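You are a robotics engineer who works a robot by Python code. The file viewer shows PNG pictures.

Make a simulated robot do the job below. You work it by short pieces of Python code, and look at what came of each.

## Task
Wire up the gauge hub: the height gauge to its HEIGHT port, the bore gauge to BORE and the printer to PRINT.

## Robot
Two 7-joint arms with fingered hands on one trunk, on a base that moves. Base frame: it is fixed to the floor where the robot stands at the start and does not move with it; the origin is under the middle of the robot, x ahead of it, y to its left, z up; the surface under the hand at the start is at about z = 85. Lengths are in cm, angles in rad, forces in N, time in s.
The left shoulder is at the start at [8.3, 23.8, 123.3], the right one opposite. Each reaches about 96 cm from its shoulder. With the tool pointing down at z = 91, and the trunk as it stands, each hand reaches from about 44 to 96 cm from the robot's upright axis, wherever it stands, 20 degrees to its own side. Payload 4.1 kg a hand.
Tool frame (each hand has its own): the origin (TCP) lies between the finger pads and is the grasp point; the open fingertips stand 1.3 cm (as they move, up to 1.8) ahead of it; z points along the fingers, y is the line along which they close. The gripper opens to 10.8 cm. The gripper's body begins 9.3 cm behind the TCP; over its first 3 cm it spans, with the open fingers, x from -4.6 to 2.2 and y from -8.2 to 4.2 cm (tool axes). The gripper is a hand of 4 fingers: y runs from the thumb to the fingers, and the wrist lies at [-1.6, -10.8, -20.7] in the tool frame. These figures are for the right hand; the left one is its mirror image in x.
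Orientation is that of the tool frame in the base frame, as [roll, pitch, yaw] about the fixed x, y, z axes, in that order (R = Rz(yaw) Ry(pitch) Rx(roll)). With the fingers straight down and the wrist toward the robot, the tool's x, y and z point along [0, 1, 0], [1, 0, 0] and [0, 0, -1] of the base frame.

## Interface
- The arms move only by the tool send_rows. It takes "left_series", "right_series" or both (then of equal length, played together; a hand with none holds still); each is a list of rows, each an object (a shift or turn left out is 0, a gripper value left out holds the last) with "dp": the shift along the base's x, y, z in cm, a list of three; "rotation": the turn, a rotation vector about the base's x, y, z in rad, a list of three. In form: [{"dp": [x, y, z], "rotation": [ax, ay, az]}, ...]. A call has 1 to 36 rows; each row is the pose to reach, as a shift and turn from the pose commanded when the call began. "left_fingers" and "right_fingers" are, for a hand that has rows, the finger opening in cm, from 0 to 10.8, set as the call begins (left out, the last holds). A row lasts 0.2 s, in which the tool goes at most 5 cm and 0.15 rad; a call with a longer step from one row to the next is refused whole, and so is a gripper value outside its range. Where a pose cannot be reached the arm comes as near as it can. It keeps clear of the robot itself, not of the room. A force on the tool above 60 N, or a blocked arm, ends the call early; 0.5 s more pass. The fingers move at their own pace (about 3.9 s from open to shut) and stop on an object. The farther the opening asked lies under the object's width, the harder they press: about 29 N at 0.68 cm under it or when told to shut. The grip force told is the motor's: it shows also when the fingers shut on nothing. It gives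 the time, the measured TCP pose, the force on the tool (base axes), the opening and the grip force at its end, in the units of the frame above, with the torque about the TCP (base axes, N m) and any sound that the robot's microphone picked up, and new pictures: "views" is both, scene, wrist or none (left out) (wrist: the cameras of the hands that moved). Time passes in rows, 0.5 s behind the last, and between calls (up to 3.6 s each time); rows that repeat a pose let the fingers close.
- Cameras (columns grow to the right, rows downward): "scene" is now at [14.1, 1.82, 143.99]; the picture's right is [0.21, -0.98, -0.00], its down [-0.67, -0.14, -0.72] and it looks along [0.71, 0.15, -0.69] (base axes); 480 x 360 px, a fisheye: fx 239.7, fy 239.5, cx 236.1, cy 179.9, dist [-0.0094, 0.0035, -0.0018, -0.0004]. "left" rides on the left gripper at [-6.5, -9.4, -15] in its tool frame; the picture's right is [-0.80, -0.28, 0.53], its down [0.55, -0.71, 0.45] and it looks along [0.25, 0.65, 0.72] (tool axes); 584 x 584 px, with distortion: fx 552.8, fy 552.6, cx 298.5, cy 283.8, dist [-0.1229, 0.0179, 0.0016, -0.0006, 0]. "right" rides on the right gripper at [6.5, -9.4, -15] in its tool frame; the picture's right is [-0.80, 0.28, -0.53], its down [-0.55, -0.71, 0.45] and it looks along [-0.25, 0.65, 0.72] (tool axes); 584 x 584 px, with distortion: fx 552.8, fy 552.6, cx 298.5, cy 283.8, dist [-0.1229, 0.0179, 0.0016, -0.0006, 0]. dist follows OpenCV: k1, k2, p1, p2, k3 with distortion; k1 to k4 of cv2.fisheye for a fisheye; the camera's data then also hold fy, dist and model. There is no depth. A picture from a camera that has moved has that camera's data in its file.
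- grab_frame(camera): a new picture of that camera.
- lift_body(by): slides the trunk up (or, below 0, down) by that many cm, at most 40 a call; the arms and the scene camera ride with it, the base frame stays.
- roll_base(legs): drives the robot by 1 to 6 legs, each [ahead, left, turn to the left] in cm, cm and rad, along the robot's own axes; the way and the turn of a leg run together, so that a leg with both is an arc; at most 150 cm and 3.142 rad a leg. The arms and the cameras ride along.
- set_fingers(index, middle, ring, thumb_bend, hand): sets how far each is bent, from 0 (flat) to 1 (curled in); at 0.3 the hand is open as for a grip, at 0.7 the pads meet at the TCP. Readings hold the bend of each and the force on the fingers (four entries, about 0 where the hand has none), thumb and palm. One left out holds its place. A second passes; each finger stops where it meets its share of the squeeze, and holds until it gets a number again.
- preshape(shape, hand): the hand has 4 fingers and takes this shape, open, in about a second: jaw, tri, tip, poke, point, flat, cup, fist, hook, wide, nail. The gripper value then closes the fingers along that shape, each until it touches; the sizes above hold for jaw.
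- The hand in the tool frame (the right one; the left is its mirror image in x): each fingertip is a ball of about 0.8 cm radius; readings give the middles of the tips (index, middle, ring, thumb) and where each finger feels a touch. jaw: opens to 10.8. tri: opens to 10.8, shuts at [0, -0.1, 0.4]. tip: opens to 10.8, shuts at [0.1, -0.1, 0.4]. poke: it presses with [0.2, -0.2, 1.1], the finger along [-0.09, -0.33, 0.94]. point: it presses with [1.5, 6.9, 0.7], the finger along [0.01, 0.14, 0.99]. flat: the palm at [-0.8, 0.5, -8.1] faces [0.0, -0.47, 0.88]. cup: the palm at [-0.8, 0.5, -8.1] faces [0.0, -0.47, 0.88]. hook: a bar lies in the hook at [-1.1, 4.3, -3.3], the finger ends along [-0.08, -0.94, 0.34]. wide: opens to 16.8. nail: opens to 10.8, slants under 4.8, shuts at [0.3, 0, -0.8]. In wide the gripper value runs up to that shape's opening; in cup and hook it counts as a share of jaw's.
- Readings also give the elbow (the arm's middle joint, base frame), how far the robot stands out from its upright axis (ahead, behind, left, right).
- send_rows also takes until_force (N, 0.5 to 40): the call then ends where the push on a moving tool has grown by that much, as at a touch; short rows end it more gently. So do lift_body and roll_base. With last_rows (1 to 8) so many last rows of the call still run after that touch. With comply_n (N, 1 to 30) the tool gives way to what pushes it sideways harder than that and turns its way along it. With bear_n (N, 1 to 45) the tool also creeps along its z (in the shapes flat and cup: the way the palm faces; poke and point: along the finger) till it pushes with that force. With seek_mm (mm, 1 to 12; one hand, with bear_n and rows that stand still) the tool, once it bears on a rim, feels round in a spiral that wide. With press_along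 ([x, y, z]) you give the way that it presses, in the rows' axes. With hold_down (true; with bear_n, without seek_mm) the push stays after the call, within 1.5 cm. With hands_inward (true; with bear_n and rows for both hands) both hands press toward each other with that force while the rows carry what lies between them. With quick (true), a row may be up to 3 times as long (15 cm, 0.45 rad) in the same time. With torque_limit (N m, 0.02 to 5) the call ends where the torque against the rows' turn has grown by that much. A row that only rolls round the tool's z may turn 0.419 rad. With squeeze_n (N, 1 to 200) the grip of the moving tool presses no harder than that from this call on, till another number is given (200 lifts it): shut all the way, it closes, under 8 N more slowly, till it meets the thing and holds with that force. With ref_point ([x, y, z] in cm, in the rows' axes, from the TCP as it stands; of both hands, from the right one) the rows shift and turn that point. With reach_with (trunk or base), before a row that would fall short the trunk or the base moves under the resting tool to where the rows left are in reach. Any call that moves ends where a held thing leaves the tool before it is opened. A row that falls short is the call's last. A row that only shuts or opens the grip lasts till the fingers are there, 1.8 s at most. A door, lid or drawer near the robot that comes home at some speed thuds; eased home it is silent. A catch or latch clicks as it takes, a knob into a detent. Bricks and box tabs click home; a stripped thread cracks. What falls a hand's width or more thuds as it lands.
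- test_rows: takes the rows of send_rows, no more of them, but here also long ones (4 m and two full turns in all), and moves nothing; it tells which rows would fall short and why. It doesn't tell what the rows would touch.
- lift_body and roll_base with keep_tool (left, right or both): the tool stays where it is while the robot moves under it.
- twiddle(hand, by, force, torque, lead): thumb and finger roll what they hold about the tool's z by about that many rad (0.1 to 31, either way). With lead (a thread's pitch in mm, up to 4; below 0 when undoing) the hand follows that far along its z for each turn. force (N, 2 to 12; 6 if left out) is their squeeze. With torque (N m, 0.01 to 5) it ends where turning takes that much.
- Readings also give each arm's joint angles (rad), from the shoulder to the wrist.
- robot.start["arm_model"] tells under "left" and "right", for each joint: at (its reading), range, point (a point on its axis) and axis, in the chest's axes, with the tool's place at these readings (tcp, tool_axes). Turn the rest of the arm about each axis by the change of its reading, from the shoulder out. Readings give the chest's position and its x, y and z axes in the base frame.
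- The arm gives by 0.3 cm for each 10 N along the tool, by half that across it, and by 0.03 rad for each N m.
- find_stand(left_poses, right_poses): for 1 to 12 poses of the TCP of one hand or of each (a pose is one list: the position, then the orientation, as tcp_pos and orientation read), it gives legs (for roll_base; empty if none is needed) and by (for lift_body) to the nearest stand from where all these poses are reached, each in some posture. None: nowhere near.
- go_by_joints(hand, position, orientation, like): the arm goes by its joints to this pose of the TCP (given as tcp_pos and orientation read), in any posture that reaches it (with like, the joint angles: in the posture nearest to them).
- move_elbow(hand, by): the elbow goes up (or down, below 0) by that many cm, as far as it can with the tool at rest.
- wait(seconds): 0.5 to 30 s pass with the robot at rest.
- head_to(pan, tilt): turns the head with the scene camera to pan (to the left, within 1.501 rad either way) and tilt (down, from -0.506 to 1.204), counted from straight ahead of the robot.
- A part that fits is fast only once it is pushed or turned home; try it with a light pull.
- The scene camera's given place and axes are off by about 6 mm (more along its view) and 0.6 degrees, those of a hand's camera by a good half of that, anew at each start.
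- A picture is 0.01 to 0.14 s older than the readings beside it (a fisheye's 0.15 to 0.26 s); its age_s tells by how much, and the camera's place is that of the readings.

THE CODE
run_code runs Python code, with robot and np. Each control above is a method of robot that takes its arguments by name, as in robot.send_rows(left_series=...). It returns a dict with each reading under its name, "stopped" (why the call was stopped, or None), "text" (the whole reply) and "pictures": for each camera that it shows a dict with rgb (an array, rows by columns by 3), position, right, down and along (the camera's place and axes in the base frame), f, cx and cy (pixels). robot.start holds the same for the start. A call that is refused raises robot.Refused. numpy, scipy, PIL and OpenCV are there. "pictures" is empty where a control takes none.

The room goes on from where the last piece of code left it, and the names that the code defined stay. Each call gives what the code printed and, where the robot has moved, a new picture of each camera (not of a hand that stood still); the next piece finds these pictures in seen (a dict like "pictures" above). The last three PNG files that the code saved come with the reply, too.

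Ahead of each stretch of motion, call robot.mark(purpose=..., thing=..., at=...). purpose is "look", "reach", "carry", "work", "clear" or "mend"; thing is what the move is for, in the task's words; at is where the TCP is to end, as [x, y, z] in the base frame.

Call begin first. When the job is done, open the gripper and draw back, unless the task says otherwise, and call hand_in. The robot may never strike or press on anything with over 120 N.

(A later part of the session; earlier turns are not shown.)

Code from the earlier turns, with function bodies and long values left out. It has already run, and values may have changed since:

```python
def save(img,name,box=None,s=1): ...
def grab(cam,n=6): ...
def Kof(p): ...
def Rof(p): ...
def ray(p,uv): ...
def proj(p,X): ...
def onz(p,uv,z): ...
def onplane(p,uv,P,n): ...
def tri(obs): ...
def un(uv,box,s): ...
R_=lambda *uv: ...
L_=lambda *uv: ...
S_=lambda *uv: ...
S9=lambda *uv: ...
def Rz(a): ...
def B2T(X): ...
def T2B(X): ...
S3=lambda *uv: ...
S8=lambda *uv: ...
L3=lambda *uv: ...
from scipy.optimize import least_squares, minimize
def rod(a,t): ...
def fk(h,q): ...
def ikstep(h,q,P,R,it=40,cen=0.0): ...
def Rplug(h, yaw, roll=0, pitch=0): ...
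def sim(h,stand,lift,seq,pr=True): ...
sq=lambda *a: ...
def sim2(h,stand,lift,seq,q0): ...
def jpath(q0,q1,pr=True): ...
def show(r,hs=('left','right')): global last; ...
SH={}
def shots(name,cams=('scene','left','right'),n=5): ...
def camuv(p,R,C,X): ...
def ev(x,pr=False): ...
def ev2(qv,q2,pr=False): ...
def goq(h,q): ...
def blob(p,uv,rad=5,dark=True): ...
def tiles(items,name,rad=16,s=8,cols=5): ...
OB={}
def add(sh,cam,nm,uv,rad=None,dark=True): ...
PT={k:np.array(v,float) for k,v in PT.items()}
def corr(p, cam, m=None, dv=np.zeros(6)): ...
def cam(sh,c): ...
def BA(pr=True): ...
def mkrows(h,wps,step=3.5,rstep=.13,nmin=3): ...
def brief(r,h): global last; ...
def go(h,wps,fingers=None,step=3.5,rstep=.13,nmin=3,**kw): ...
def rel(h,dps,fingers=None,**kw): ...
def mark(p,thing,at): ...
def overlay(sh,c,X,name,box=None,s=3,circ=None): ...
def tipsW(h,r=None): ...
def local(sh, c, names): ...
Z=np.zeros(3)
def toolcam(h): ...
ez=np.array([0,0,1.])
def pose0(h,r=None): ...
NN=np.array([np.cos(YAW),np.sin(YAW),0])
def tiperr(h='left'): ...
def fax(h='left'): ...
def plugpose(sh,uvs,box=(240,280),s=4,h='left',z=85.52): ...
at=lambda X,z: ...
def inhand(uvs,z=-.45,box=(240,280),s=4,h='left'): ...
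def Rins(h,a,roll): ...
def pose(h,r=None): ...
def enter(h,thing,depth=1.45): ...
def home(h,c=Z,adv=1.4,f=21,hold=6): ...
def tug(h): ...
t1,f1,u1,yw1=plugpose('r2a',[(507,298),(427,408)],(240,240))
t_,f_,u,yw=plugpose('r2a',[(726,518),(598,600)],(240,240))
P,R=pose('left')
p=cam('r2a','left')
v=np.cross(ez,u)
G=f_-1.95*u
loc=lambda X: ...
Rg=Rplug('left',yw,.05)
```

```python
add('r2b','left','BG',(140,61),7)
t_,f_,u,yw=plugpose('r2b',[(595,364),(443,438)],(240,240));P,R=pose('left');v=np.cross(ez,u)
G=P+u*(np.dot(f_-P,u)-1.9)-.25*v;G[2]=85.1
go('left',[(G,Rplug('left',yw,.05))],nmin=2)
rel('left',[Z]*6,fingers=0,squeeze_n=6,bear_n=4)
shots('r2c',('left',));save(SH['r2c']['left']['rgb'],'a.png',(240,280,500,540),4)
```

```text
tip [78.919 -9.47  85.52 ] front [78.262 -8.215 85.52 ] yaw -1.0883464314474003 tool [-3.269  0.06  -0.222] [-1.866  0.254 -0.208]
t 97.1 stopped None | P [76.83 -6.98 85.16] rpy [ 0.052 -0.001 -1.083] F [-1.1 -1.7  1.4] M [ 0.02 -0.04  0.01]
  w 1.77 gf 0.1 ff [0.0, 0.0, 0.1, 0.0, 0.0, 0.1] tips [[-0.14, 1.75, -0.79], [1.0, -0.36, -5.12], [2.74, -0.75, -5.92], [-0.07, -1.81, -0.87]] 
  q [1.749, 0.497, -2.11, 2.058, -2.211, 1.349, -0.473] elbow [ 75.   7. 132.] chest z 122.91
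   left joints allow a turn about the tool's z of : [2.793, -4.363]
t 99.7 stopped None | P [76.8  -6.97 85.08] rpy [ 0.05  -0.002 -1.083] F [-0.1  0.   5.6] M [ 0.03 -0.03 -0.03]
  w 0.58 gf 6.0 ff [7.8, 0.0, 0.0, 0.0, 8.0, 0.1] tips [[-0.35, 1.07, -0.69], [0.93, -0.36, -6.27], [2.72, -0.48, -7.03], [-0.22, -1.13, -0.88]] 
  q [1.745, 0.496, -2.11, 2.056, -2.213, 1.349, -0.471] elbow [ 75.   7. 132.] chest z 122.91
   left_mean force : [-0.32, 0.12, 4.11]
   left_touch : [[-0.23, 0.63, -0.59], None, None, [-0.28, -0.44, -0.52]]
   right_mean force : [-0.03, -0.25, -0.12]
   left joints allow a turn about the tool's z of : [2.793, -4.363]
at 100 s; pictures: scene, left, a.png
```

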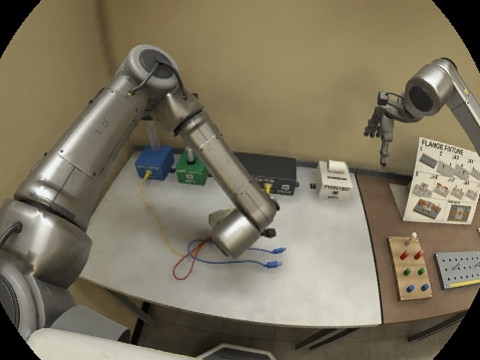

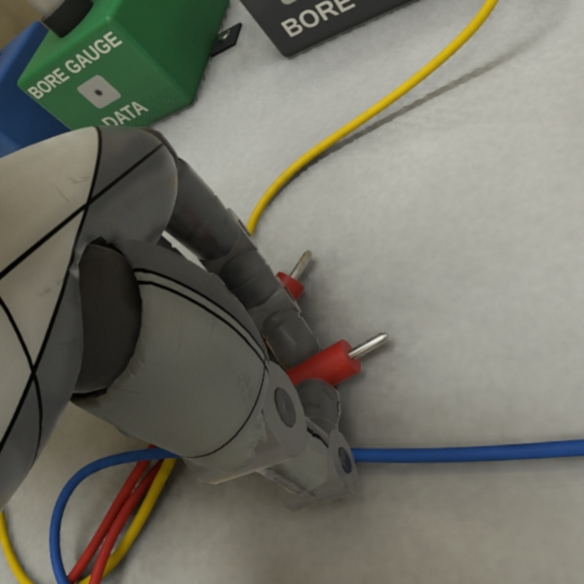

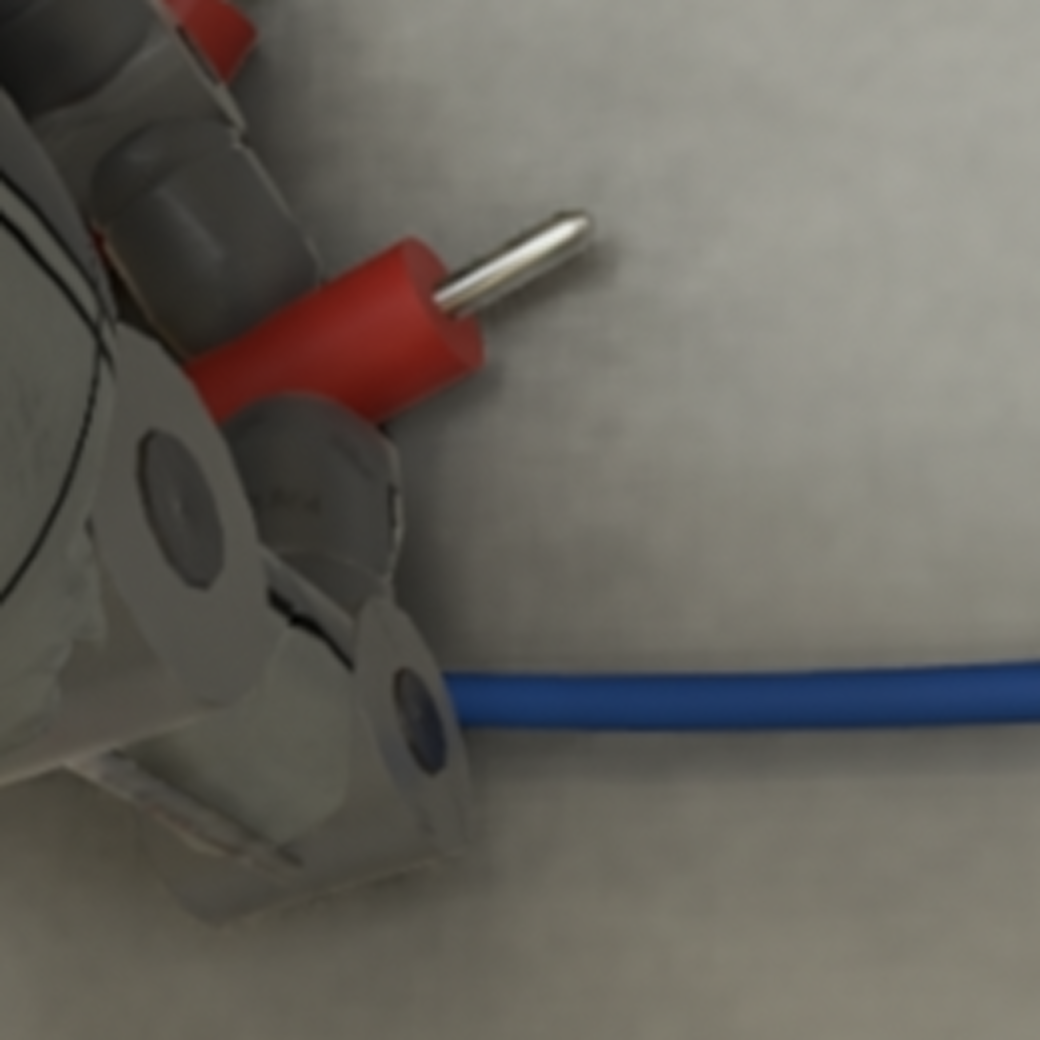

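```python
add('r2c','left','BG',(98,91),7);BA(False)
plugpose('r2c',[(595,220),(443,303)]);TIP,a=inhand([(595,220),(443,303)])
Rg=Rins('left',a,0);port=PT['BG'].copy();Pg=port-.8*NN-Rg@TIP
mark('carry','bore gauge cable plug to the bore gauge',Pg)
rel('left',[ez*.4,ez*1.1,ez*1.9,ez*2.7])
assert last['left_grip_width']>.35
go('left',[(Pg-3*NN+[0,-1,.4],Rg),(Pg,Rg)],step=1.8,rstep=.11,squeeze_n=14)
e=tiperr();shots('bg1',('left','scene'))
overlay('bg1','left',[port],'a.png',(240,280,500,540),4)
save(SH['bg1']['scene']['rgb'],'b.png',(130,170,300,300),7)
```

```text
chi2 79.86773437982757 dof 151
scene [-0.243  0.235 -0.679] [-5.016 -1.611 -6.313] sd [0.27 0.27 0.17]
left [-0.166  0.224  0.235] [-4.063 -1.771  3.726] sd [0.07 0.07 0.08]
right [ 0.011  0.087 -0.382] [ 0.344 -5.253  6.819] sd [0.18 0.18 0.18]
AUX [ 96.75 -10.95  88.93] [0.07 0.06 0.09]
Ac [ 70.8  -23.41  86.17] [0.26 0.13 0.37]
BG [96.36 10.14 88.95] [0.07 0.05 0.09]
BORE [96.65 -5.15 88.93] [0.07 0.05 0.09]
Bc [ 74.6  -21.99  86.15] [0.29 0.13 0.38]
HEIGHT [ 96.87 -16.74  88.93] [0.08 0.07 0.09]
HG [96.22 26.24 88.89] [0.11 0.12 0.11]
PR [ 97.4 -39.8  88.9] [0.12 0.11 0.11]
PRINT [ 96.99 -22.52  88.93] [0.09 0.08 0.09]
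r1c [75.88 -5.63 85.53] [0.11 0.09 0.07]
r2c [76.57 -9.46 85.52] [0.11 0.09 0.07]
y1c [78.7  12.11 85.53] [0.04 0.03 0.05]
y1t [79.72 14.67 85.55] [0.04 0.03 0.06]
y2c [75.06 13.53 85.53] [0.04 0.03 0.05]
y2t [76.09 16.09 85.55] [0.04 0.03 0.06]
tip [78.113 -9.945 85.52 ] front [77.549 -8.656 85.52 ] yaw -1.1587257082946087 tool [-3.248 -0.216 -0.448] [-1.846 -0.109 -0.446]
in hand [-3.249 -0.217 -0.45 ] [-1.847 -0.112 -0.45 ] [-0.997 -0.075 -0.   ]
t 101.7 stopped None | P [76.79 -6.92 87.44] rpy [ 0.049 -0.002 -1.084] F [-0.9 -0.1 -0.6] M [0.02 0.01 0.04]
  w 0.48 gf 6.6 ff [5.9, 0.0, 0.0, 0.1, 5.9, 0.0] tips [[-0.35, 1.07, -0.69], [0.88, -0.17, -6.38], [2.72, -0.54, -7.14], [-0.19, -1.1, -0.75]] 
  q [1.792, 0.529, -2.093, 2.091, -2.173, 1.349, -0.494] elbow [ 75.   7. 134.] chest z 122.91
   left_touch : [[-0.24, 0.65, -0.57], None, None, [-0.17, -0.48, -0.58]]
   left joints allow a turn about the tool's z of : [2.793, -4.363]
t 105.8 stopped None | P [92.28 10.1  88.63] rpy [ 0.004 -0.003  0.096] F [-0.  -0.1 -0.8] M [0.02 0.04 0.01]
  w 0.42 gf 13.9 ff [12.1, 0.0, 0.1, 0.0, 12.3, 0.0] tips [[-0.38, 1.1, -0.62], [0.88, -0.17, -6.38], [2.72, -0.54, -7.14], [-0.16, -0.99, -0.94]] 
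  q [1.618, 0.777, -2.039, 1.311, -1.59, 1.456, -0.606] elbow [ 73.  18. 130.] chest z 122.99
   left_touch : [[-0.41, 0.57, -0.63], None, None, [-0.13, -0.51, -0.58]]
   left joints allow a turn about the tool's z of : [3.316, -4.189]
tip rel. port (in, left, up): [-0.83  0.06  0.14]
at 106 s; pictures: scene, left, a.png, b.png
```

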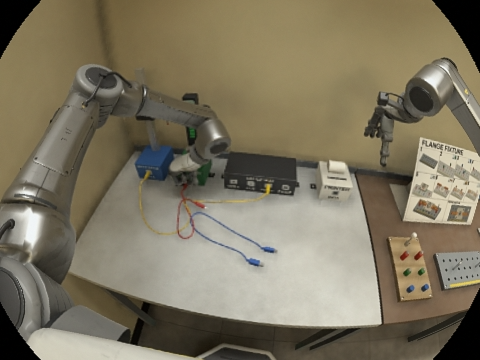

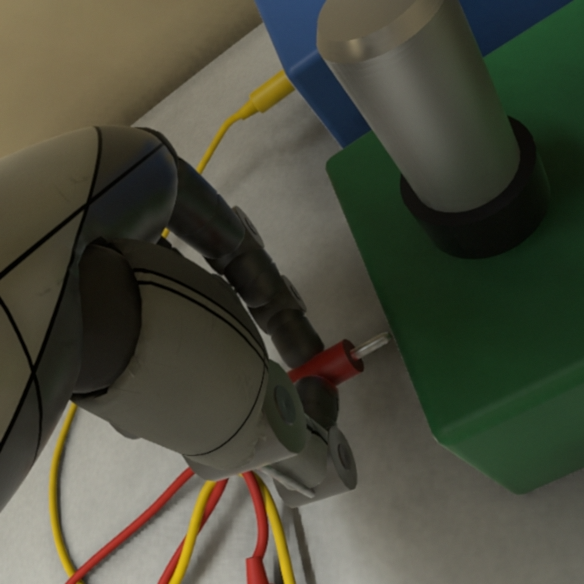

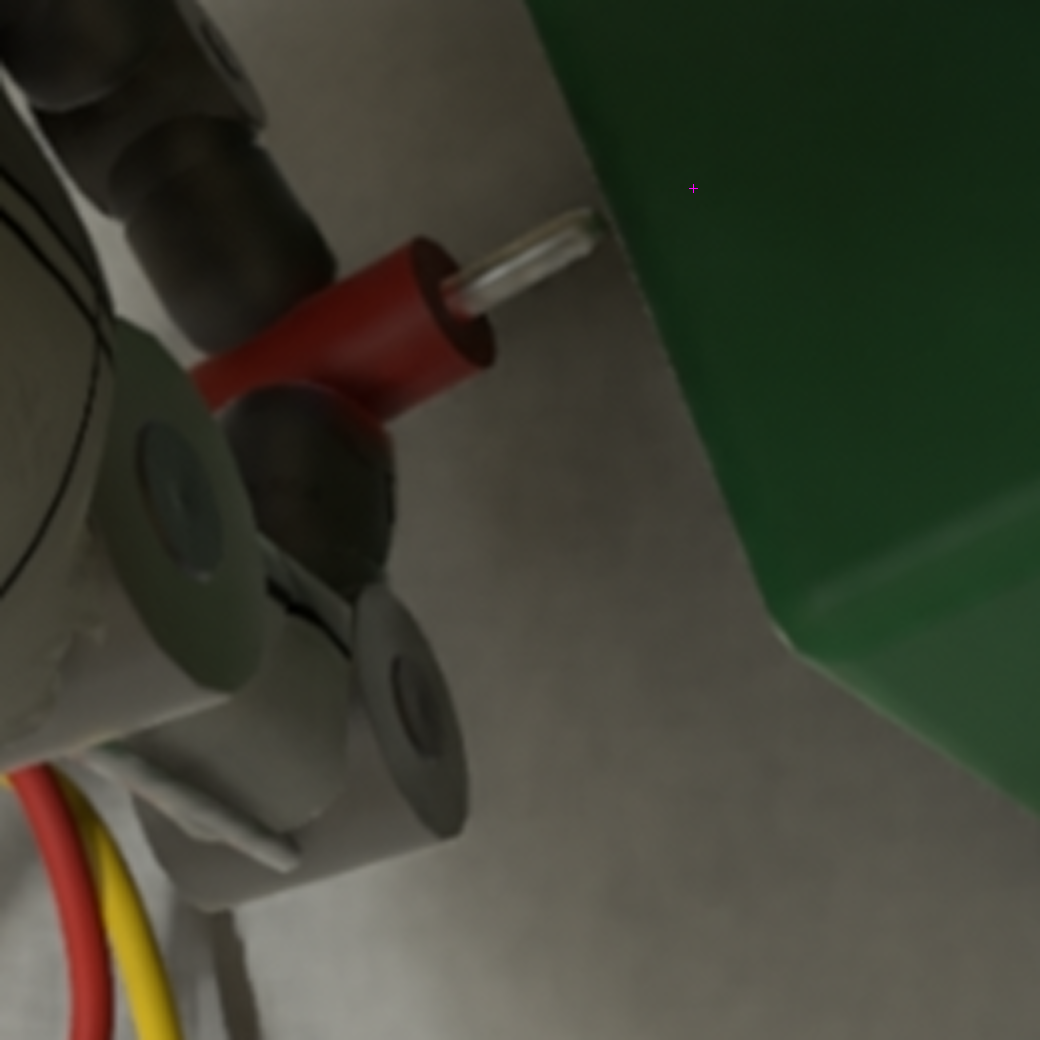

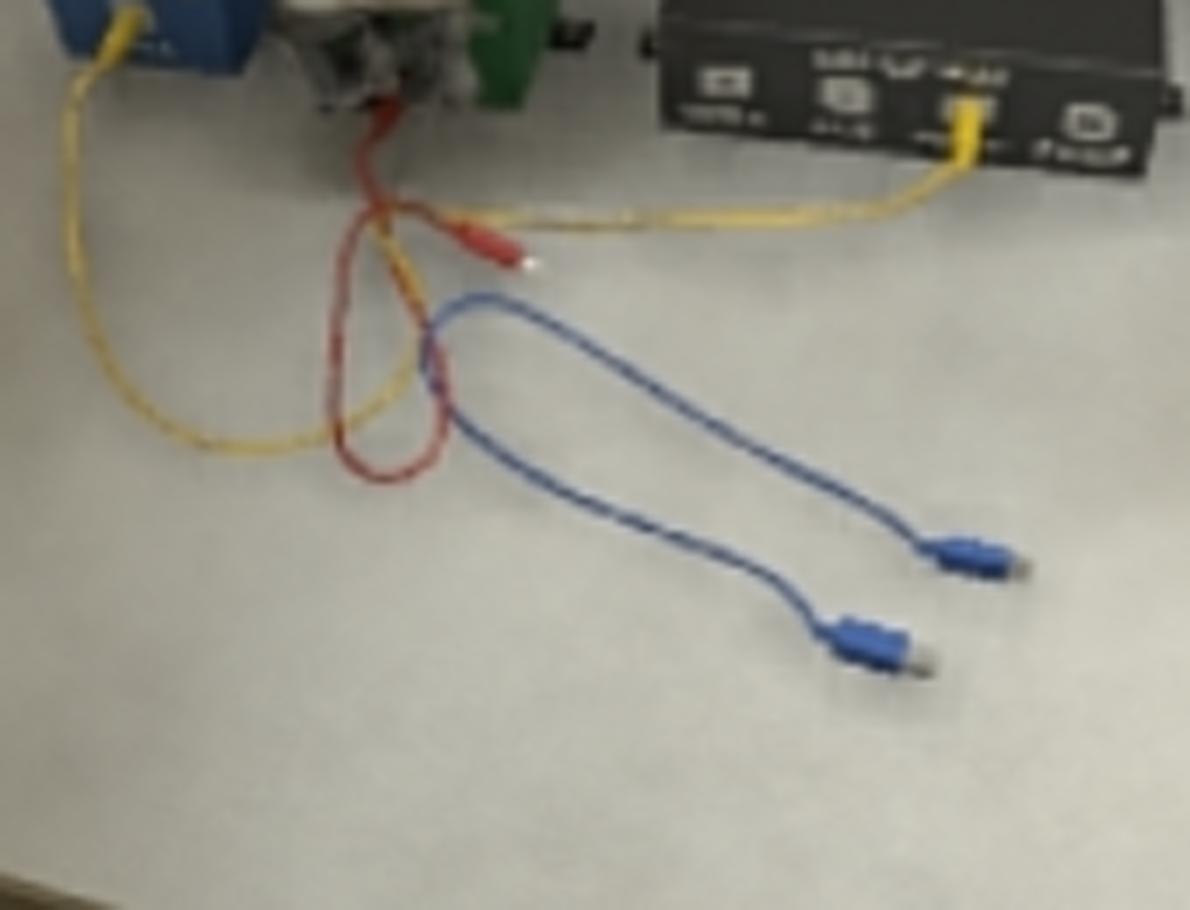

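```python
TIP,a=inhand([(606,219),(454,302)]);port=PT['BG']+[0,0,.03]
e=enter('left','bore gauge DATA port');shots('bg2',('left',));overlay('bg2','left',[port],'a.png',(240,280,500,540),4)
```

```text
in hand [-3.33  -0.263 -0.45 ] [-1.934 -0.159 -0.45 ] [-0.997 -0.075 -0.   ]
tip rel. port (in, left, up): [-0.74  0.02  0.11]
t 108.9 stopped stopped in row 13 (left hand): the force on the tool changed by as much as was asked; the commanded pose now lies on the row's line, as far along as the tool got | P [93.94 10.11 88.47] rpy [ 0.002 -0.008  0.098] F [-2.  -1.2 -0.2] M [-0.01  0.01  0.01]
  w 0.39 gf 22.2 ff [19.3, 0.0, 0.0, 0.0, 20.8, 0.1] tips [[-0.35, 1.05, -0.84], [0.88, -0.17, -6.38], [2.72, -0.54, -7.14], [-0.16, -0.99, -0.94]] 
  q [1.607, 0.754, -2.032, 1.239, -1.587, 1.457, -0.651] elbow [ 73.  17. 129.] chest z 122.99
   left_touch : [[-0.26, 0.62, -0.63], None, None, [-0.22, -0.47, -0.6]]
   left joints allow a turn about the tool's z of : [2.094, -4.189]
   stopped in row 13 (left hand) : the force on the tool changed by as much as was asked; the commanded pose now lies on the row's line, as far along as the tool got
tip rel. port (in, left, up): [ 0.92  0.01 -0.03]
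at 109 s; pictures: scene, left, a.png
```

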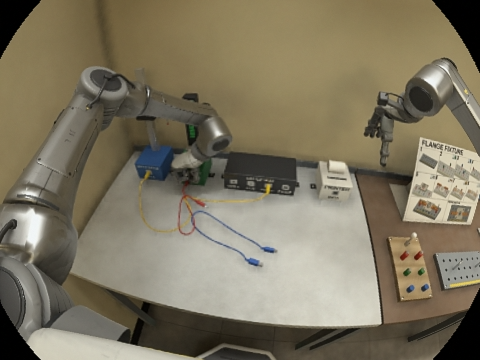

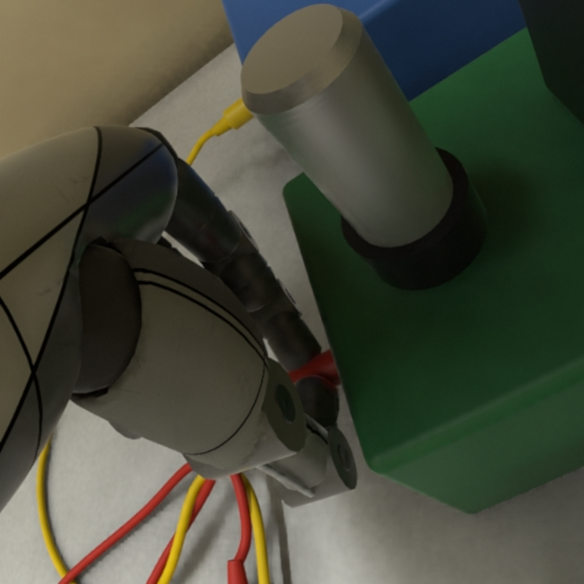

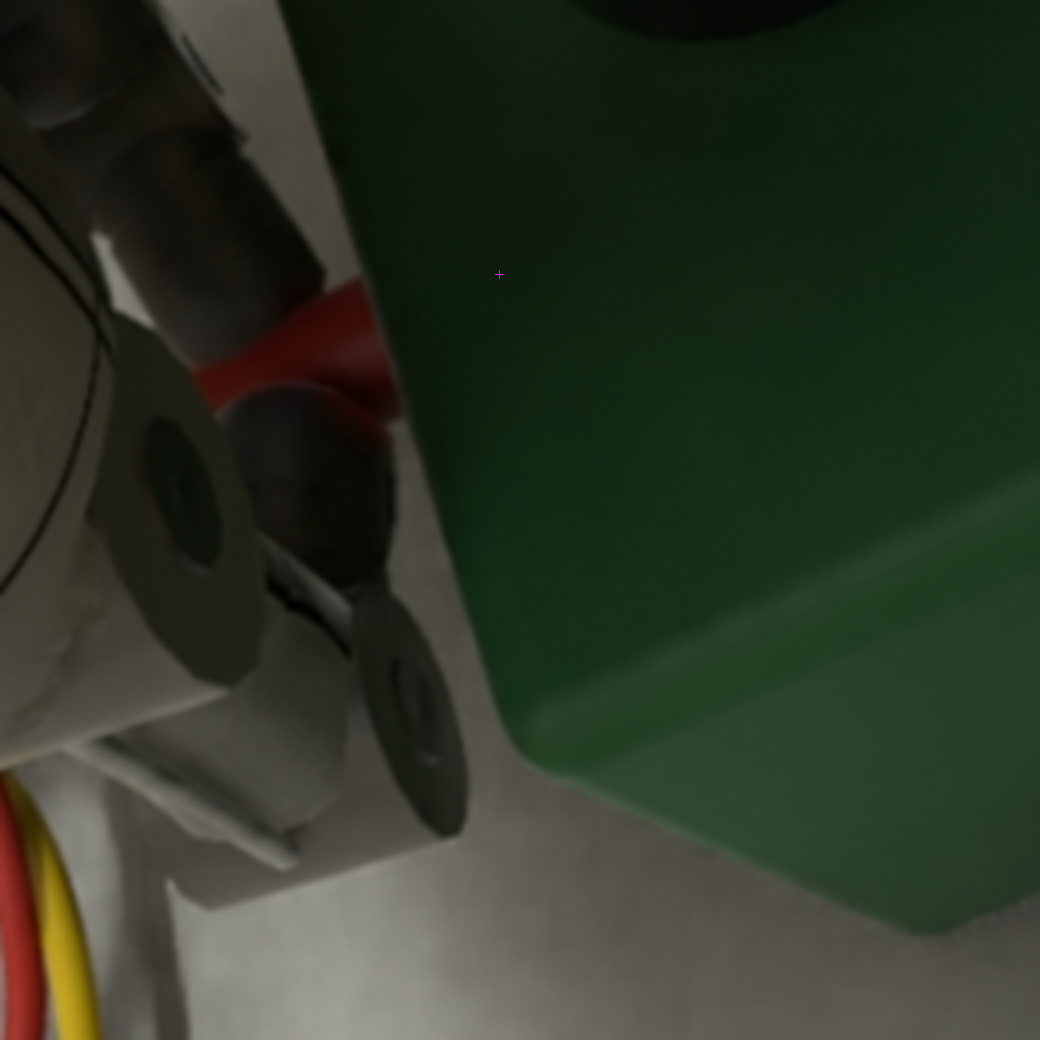

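```python
home('left',ez*.08,adv=1.25,hold=5)
if 'snap' in str(last.get('heard')):print(tug('left'))
p=cam('bg1','scene')
for k,uv in dict(r1t=(537,267),r1c=(492,246),r1b=(450,228),Bt=(1030,569),Bc=(977,559),Bb=(920,547),At=(935,665),Ac=(870,646),Ab=(815,629)).items():print(k,onz(p,un(uv,(130,170),7),85.5))
```

```text
t 111.8 stopped None | P [94.72 10.12 88.61] rpy [ 0.005 -0.004  0.099] F [-19.7  -0.7   2.3] M [ 0.   -0.13  0.03]
  w 0.3 gf 26.8 ff [23.1, 0.0, 0.1, 0.1, 24.9, 0.0] tips [[-0.34, 1.02, -0.69], [0.88, -0.17, -6.38], [2.72, -0.54, -7.14], [-0.16, -0.99, -0.94]] 
  q [1.597, 0.733, -2.026, 1.182, -1.58, 1.461, -0.689] elbow [ 74.  17. 129.] chest z 123.1
   left_mean force : [-20.96, -5.88, 2.09]
   left_touch : [[-0.21, 0.64, -0.61], None, None, [-0.16, -0.45, -0.5]]
   right_mean force : [-0.01, 0.06, -0.14]
   left joints allow a turn about the tool's z of : [3.491, -4.014]
   heard : snap
tip rel. port (in, left, up): [1.7  0.01 0.1 ]
t 112.9 stopped None | P [94.57 10.09 88.55] rpy [ 0.003 -0.007  0.095] F [-0.3  0.6  0.8] M [-0.02 -0.03  0.01]
  w 0.3 gf 26.9 ff [24.5, 0.1, 0.0, 0.0, 25.8, 0.0] tips [[-0.27, 1.01, -0.82], [0.88, -0.17, -6.38], [2.72, -0.54, -7.14], [-0.16, -0.99, -0.94]] 
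  q [1.602, 0.745, -2.026, 1.21, -1.585, 1.459, -0.67] elbow [ 74.  17. 129.] chest z 123.05
   left_touch : [[-0.23, 0.62, -0.63], None, None, [-0.12, -0.51, -0.49]]
   left joints allow a turn about the tool's z of : [2.094, -4.014]
t 113.8 stopped None | P [94.52 10.08 88.62] rpy [ 0.003 -0.007  0.095] F [ 6.1  0.3 -0.7] M [ 0.01 -0.01  0.01]
  w 0.3 gf 27.1 ff [25.0, 0.0, 0.1, 0.0, 26.1, 0.0] tips [[-0.23, 0.97, -0.66], [0.88, -0.17, -6.38], [2.72, -0.54, -7.14], [-0.16, -0.99, -0.94]] 
  q [1.604, 0.747, -2.026, 1.216, -1.587, 1.459, -0.665] elbow [ 74.  17. 129.] chest z 123.04
   left_touch : [[-0.22, 0.64, -0.56], None, None, [-0.16, -0.49, -0.49]]
   left joints allow a turn about the tool's z of : [2.094, -4.189]
tip rel. port (in, left, up): [ 1.49 -0.05  0.12]
[ 6.11   0.188 -0.7  ]
r1t [86.655  1.657 85.5  ]
r1c [87.47   4.045 85.5  ]
r1b [88.149  6.309 85.5  ]
Bt [ 74.806 -21.706  85.5  ]
Bc [ 74.962 -19.535  85.5  ]
Bb [ 75.172 -17.195  85.5  ]
At [ 69.95  -18.417  85.5  ]
Ac [ 70.39  -15.824  85.5  ]
Ab [ 70.786 -13.61   85.5  ]
at 114 s; pictures: scene, left
```

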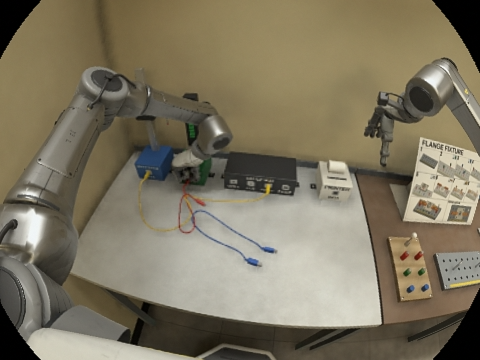

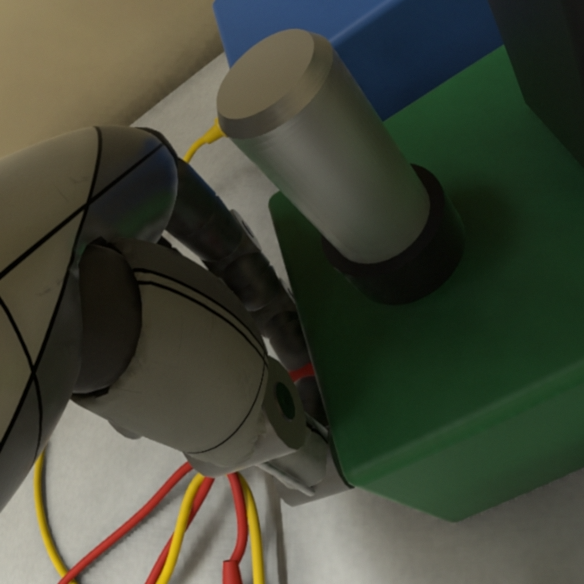

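```python
P,R=pose('left')
mark('clear','bore gauge cable plug',P+[-1.5,0,3])
rel('left',[NN*.22]*3,fingers=2.3)
yw=np.arctan2(1.657-6.309,86.655-88.149);u=np.array([np.cos(yw),np.sin(yw),0]);G=np.array([87.3,4.0,89])-.5*u
mark('reach','other plug of the bore gauge cable',at(G,85.1))
go('left',[(P+ez*2.8-NN*1.4,R),([87,7,92],Rplug('left',-.6)),(G,Rplug('left',yw,.05))],step=2.5)
shots('r1a',('left','scene'));save(SH['r1a']['left']['rgb'],'a.png',(240,280,500,540),4)
save(SH['bg1']['scene']['rgb'],'b.png',(165,185,235,245),16)
```

```text
t 115.1 stopped None | P [94.62 10.07 88.51] rpy [ 0.004 -0.006  0.096] F [ 0.6 -0.  -0.3] M [ 0.02  0.02 -0.01]
  w 2.52 gf 0.1 ff [0.0, 0.1, 0.0, 0.1, 0.0, 0.0] tips [[-0.19, 2.12, -0.78], [0.89, -0.34, -5.69], [2.79, -0.63, -6.53], [-0.11, -1.99, -0.89]] 
  q [1.602, 0.744, -2.025, 1.208, -1.585, 1.461, -0.672] elbow [ 74.  17. 129.] chest z 123.06
   left_mean force : [0.58, 0.34, 0.72]
   right_mean force : [-0.2, -0.07, 0.35]
   left joints allow a turn about the tool's z of : [2.094, -4.014]
t 120.5 stopped None | P [87.35  4.51 89.01] rpy [ 0.049  0.003 -1.877] F [0.2 0.3 0.1] M [ 0.02 -0.02 -0.01]
  w 2.37 gf 0.1 ff [0.0, 0.1, 0.1, 0.1, 0.1, 0.0] tips [[-0.22, 1.91, -0.84], [0.9, -0.45, -5.1], [2.69, -0.63, -6.04], [-0.11, -1.99, -0.89]] 
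  q [1.691, 1.129, -2.101, 1.958, -2.501, 0.564, -1.58] elbow [ 66.  29. 135.] chest z 123.01
   left joints allow a turn about the tool's z of : [1.571, -5.585]
at 121 s; pictures: scene, left, a.png, b.png
```

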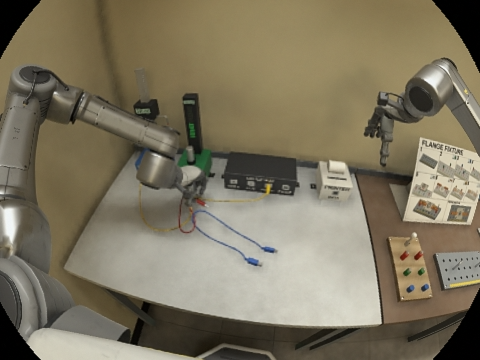

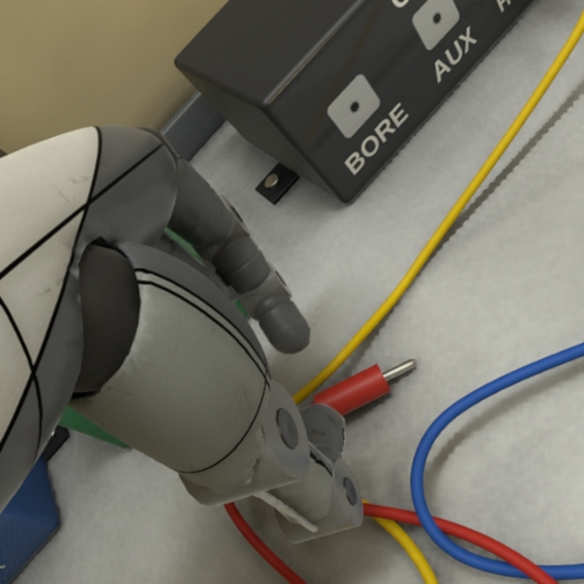

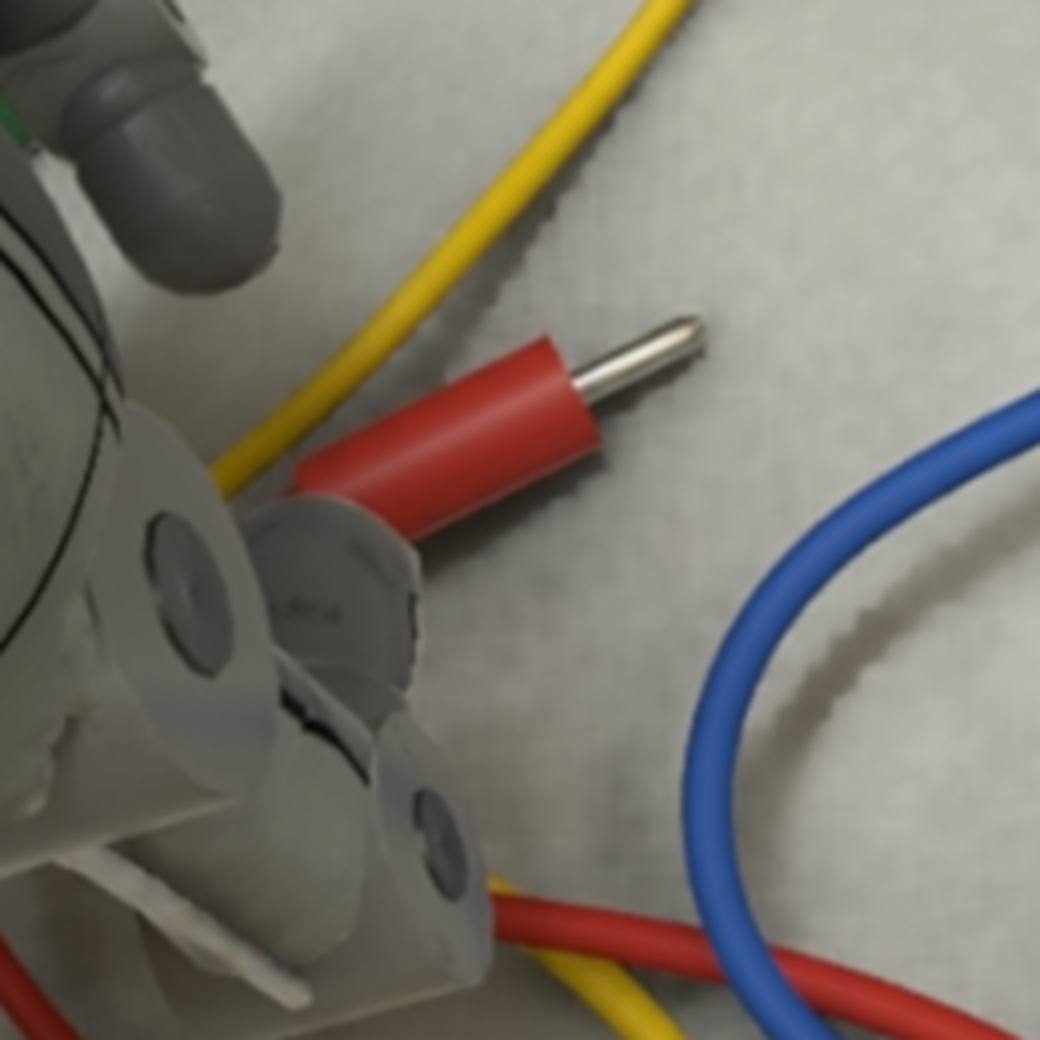

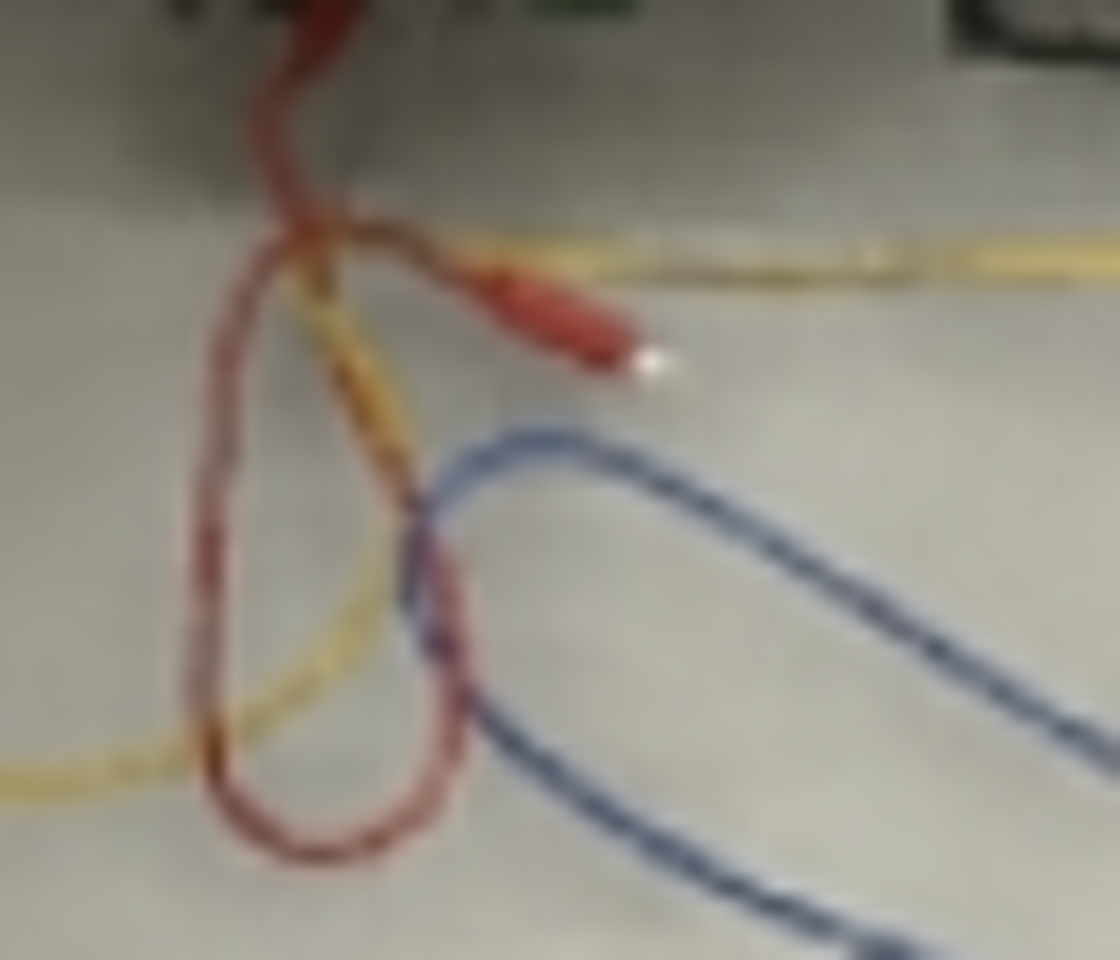

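```python
add('r1a','left','BORE',(354,106),9);add('r1a','left','AUX',(435,18),8);BA(False)
def wcam(h,sh):
    P,R=pose(h,SH[sh]['r']);tc=toolcam(h);p=dict(SH[sh][h]);Rn=R@Rof(tc);p.update(position=P+R@tc['position'],right=Rn[:,0],down=Rn[:,1],along=Rn[:,2]);return p
def cylpts(p,f,a,rad,L,pin):
    n=np.cross(a,f-p['position']);n/=np.linalg.norm(n)
    if n@p['down']>0:n=-n
    return np.array([f+a*pin,f+n*rad,f-n*rad,f-a*L+n*rad])
def dirv(y,pt):return np.array([np.cos(y)*np.cos(pt),np.sin(y)*np.cos(pt),np.sin(pt)])
p=wcam('left','r2a');o=np.array([un(x,(240,240),4) for x in [(507,298),(381,375),(471,442),(218,598)]])
r_=least_squares(lambda x:(proj(p,cylpts(p,np.r_[x[:2],85.52],dirv(x[2],0),*x[3:]))-o).ravel(),[81,-5.5,-.5,.55,2.9,1.35]);print(r_.x,r_.fun);DIM=r_.x[3:]
p=wcam('left','r1a');o=np.array([un(x,(240,280),4) for x in [(706,324),(549,337),(601,441),(296,467)]])
r_=least_squares(lambda x:np.r_[(proj(p,cylpts(p,x[:3],dirv(*x[3:]),*DIM))-o).ravel(),(x[2]-85.52)*5,30*(dirv(*x[3:])@(x[:3]-p['position'])/21)],[87,3,85.5,-1.9,-.1]);print(r_.x,r_.fun)
f_=r_.x[:3];yw=r_.x[3];u=dirv(yw,0);v=np.cross(ez,u);G=f_-1.9*u
for uv in [(297,399),(325,376),(360,338)]:print('yellow',loc(onz(p,uv,85.25)),loc(onz(p,uv,85.6)))
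for uv in [(365,508),(420,519)]:print('red',loc(onz(p,uv,85.3)),loc(onz(p,uv,86)))
for uv in [(418,480),(440,422)]:print('blue',loc(onz(p,uv,85.3)),loc(onz(p,uv,86)))
save(SH['r1a']['scene']['rgb'],'b.png',(165,175,235,245),14)
```

```text
chi2 80.11829510091044 dof 155
scene [-0.241  0.235 -0.678] [-5.026 -1.64  -6.297] sd [0.27 0.27 0.17]
left [-0.17   0.223  0.234] [-4.082 -1.651  3.655] sd [0.07 0.07 0.08]
right [ 0.01   0.088 -0.382] [ 0.331 -5.272  6.821] sd [0.18 0.18 0.18]
AUX [ 96.75 -10.95  88.93] [0.06 0.06 0.09]
Ac [ 70.79 -23.41  86.16] [0.26 0.13 0.37]
BG [96.36 10.15 88.94] [0.07 0.05 0.09]
BORE [96.65 -5.15 88.93] [0.06 0.05 0.09]
Bc [ 74.6  -21.99  86.14] [0.29 0.12 0.38]
HEIGHT [ 96.87 -16.74  88.93] [0.07 0.07 0.09]
HG [96.22 26.24 88.89] [0.11 0.11 0.11]
PR [ 97.4 -39.8  88.9] [0.11 0.11 0.11]
PRINT [ 96.99 -22.52  88.93] [0.08 0.08 0.09]
r1c [75.88 -5.63 85.53] [0.11 0.09 0.07]
r2c [76.57 -9.46 85.52] [0.11 0.09 0.07]
y1c [78.7  12.11 85.53] [0.03 0.03 0.05]
y1t [79.72 14.67 85.55] [0.04 0.03 0.06]
y2c [75.06 13.53 85.53] [0.03 0.03 0.05]
y2t [76.08 16.09 85.55] [0.04 0.03 0.06]
[80.92  -5.45  -0.512  0.56   2.763  1.384] [-0.053 -0.039  0.029  0.138  0.081 -0.056 -0.058 -0.043]
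[87.836  2.775 85.501 -1.828 -0.228] [-0.362 -0.132 -0.01   0.046  0.575  0.253 -0.213 -0.179 -0.097 -0.067]
yellow [-1.93  1.63] [-1.78  1.38]
yellow [-0.37  1.79] [-0.25  1.54]
yellow [1.71 2.36] [1.79 2.1 ]
red [-0.92 -3.95] [-0.65 -4.24]
red [ 0.74 -5.26] [ 0.95 -5.49]
blue [ 1.27 -4.08] [ 1.46 -4.36]
blue [ 2.92 -2.71] [ 3.04 -3.04]
at 121 s; pictures: b.png
```

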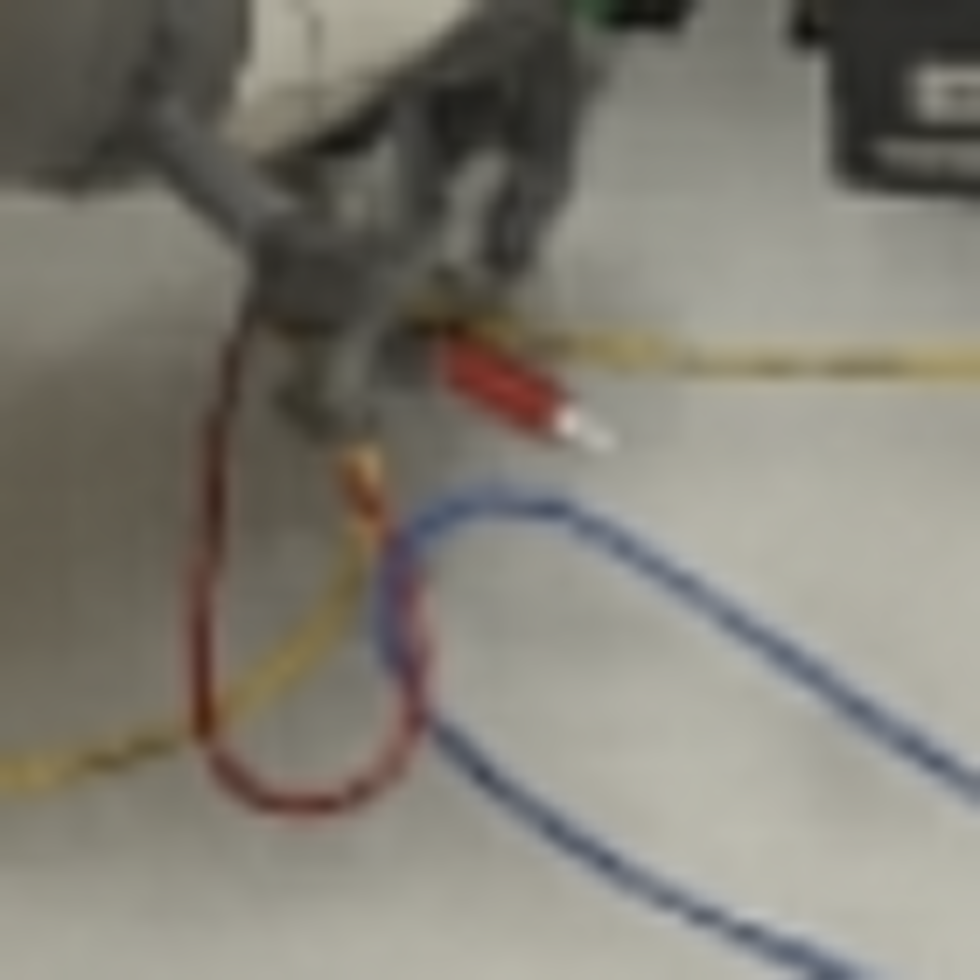

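```python
Rg=Rplug('left',yw,.05,.18);G=f_-2.0*u
go('left',[(at(G-.3*v,87.2),Rg),(at(G-.35*v,85.3),Rg)],fingers=1.8,step=.6)
shots('r1b',('left',));save(SH['r1b']['left']['rgb'],'a.png',(240,280,500,540),4)
```

```text
t 122.6 stopped None | P [88.05  4.66 85.46] rpy [ 0.047  0.177 -1.836] F [ 0.3 -1.  -0.3] M [-0.01 -0.02  0.  ]
  w 1.88 gf 0.0 ff [0.0, 0.1, 0.1, 0.1, 0.0, 0.0] tips [[-0.17, 1.71, -0.69], [0.9, -0.45, -5.1], [2.69, -0.85, -6.05], [-0.1, -1.77, -0.91]] 
  q [1.621, 1.002, -2.07, 1.941, -2.583, 0.81, -1.531] elbow [ 69.  26. 132.] chest z 123.01
   left joints allow a turn about the tool's z of : [1.222, -6.283]
at 123 s; pictures: scene, left, a.png
```

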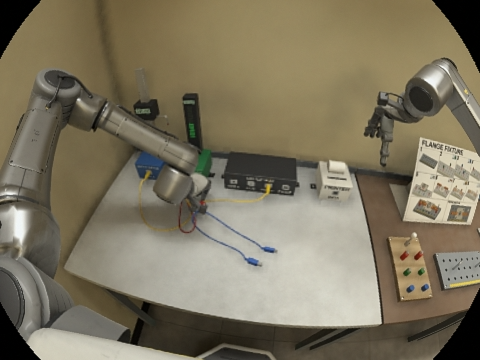

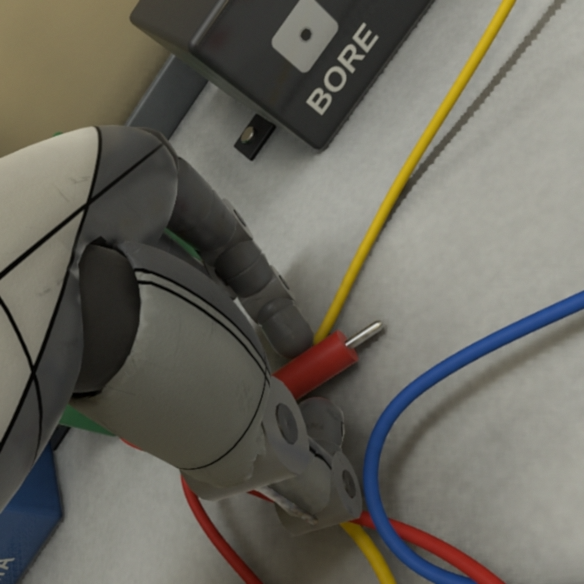

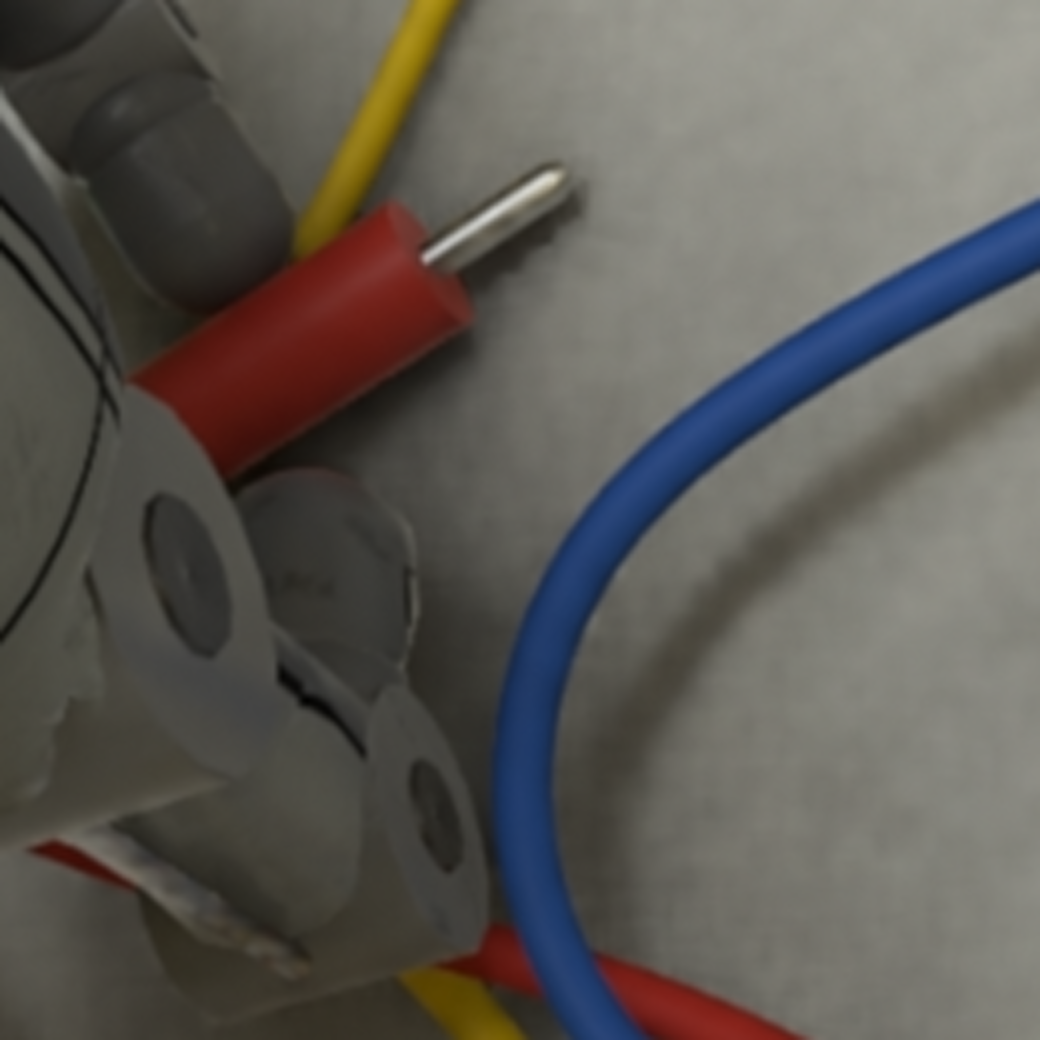

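```python
add('r1b','left','BORE',(306,34),11)
rel('left',[-ez*.05]+[-ez*.1]*5,fingers=0,squeeze_n=6)
shots('r1c',('left',));save(SH['r1c']['left']['rgb'],'a.png',(240,280,440,440),5)
assert last['left_grip_width']>.35
port=PT['BORE'].copy();mark('carry','bore gauge cable plug to the BORE port',port-4*NN)
rel('left',[ez*.4,ez*1.1,ez*1.9,ez*2.7])
shots('r1d',('left',));save(SH['r1d']['left']['rgb'],'b.png',(240,280,440,440),5)
```

```text
t 124.7 stopped None | P [88.18  4.72 85.5 ] rpy [ 0.048  0.177 -1.833] F [0.7 0.  1.5] M [-0.01 -0.01  0.02]
  w 0.37 gf 6.0 ff [6.2, 0.1, 0.1, 0.1, 6.1, 0.0] tips [[-0.32, 0.87, -0.69], [0.89, -0.28, -6.16], [2.71, -0.66, -6.85], [-0.09, -1.18, -0.79]] 
  q [1.62, 1.004, -2.068, 1.939, -2.585, 0.81, -1.531] elbow [ 69.  26. 132.] chest z 123.01
   left_mean force : [0.67, 0.18, 2.55]
   left_touch : [[-0.27, 0.4, -0.44], None, None, [0.11, -0.6, -0.39]]
   right_mean force : [0.26, -0.15, -0.08]
   left joints allow a turn about the tool's z of : [1.222, -6.283]
t 126.0 stopped None | P [88.17  4.73 88.06] rpy [ 0.049  0.18  -1.831] F [-0.1  0.4 -0.4] M [-0.02  0.01 -0.01]
  w 0.33 gf 6.5 ff [5.5, 0.0, 0.0, 0.0, 5.6, 0.0] tips [[-0.32, 0.87, -0.69], [0.84, -0.28, -6.29], [2.73, -0.41, -7.0], [-0.09, -1.18, -0.79]] 
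  q [1.681, 1.035, -2.08, 1.965, -2.524, 0.799, -1.571] elbow [ 68.  26. 134.] chest z 123.01
   left_touch : [[-0.35, 0.45, -0.48], None, None, [-0.04, -0.75, -0.43]]
   left joints allow a turn about the tool's z of : [1.047, -5.585]
at 126 s; pictures: scene, left, a.png, b.png
```

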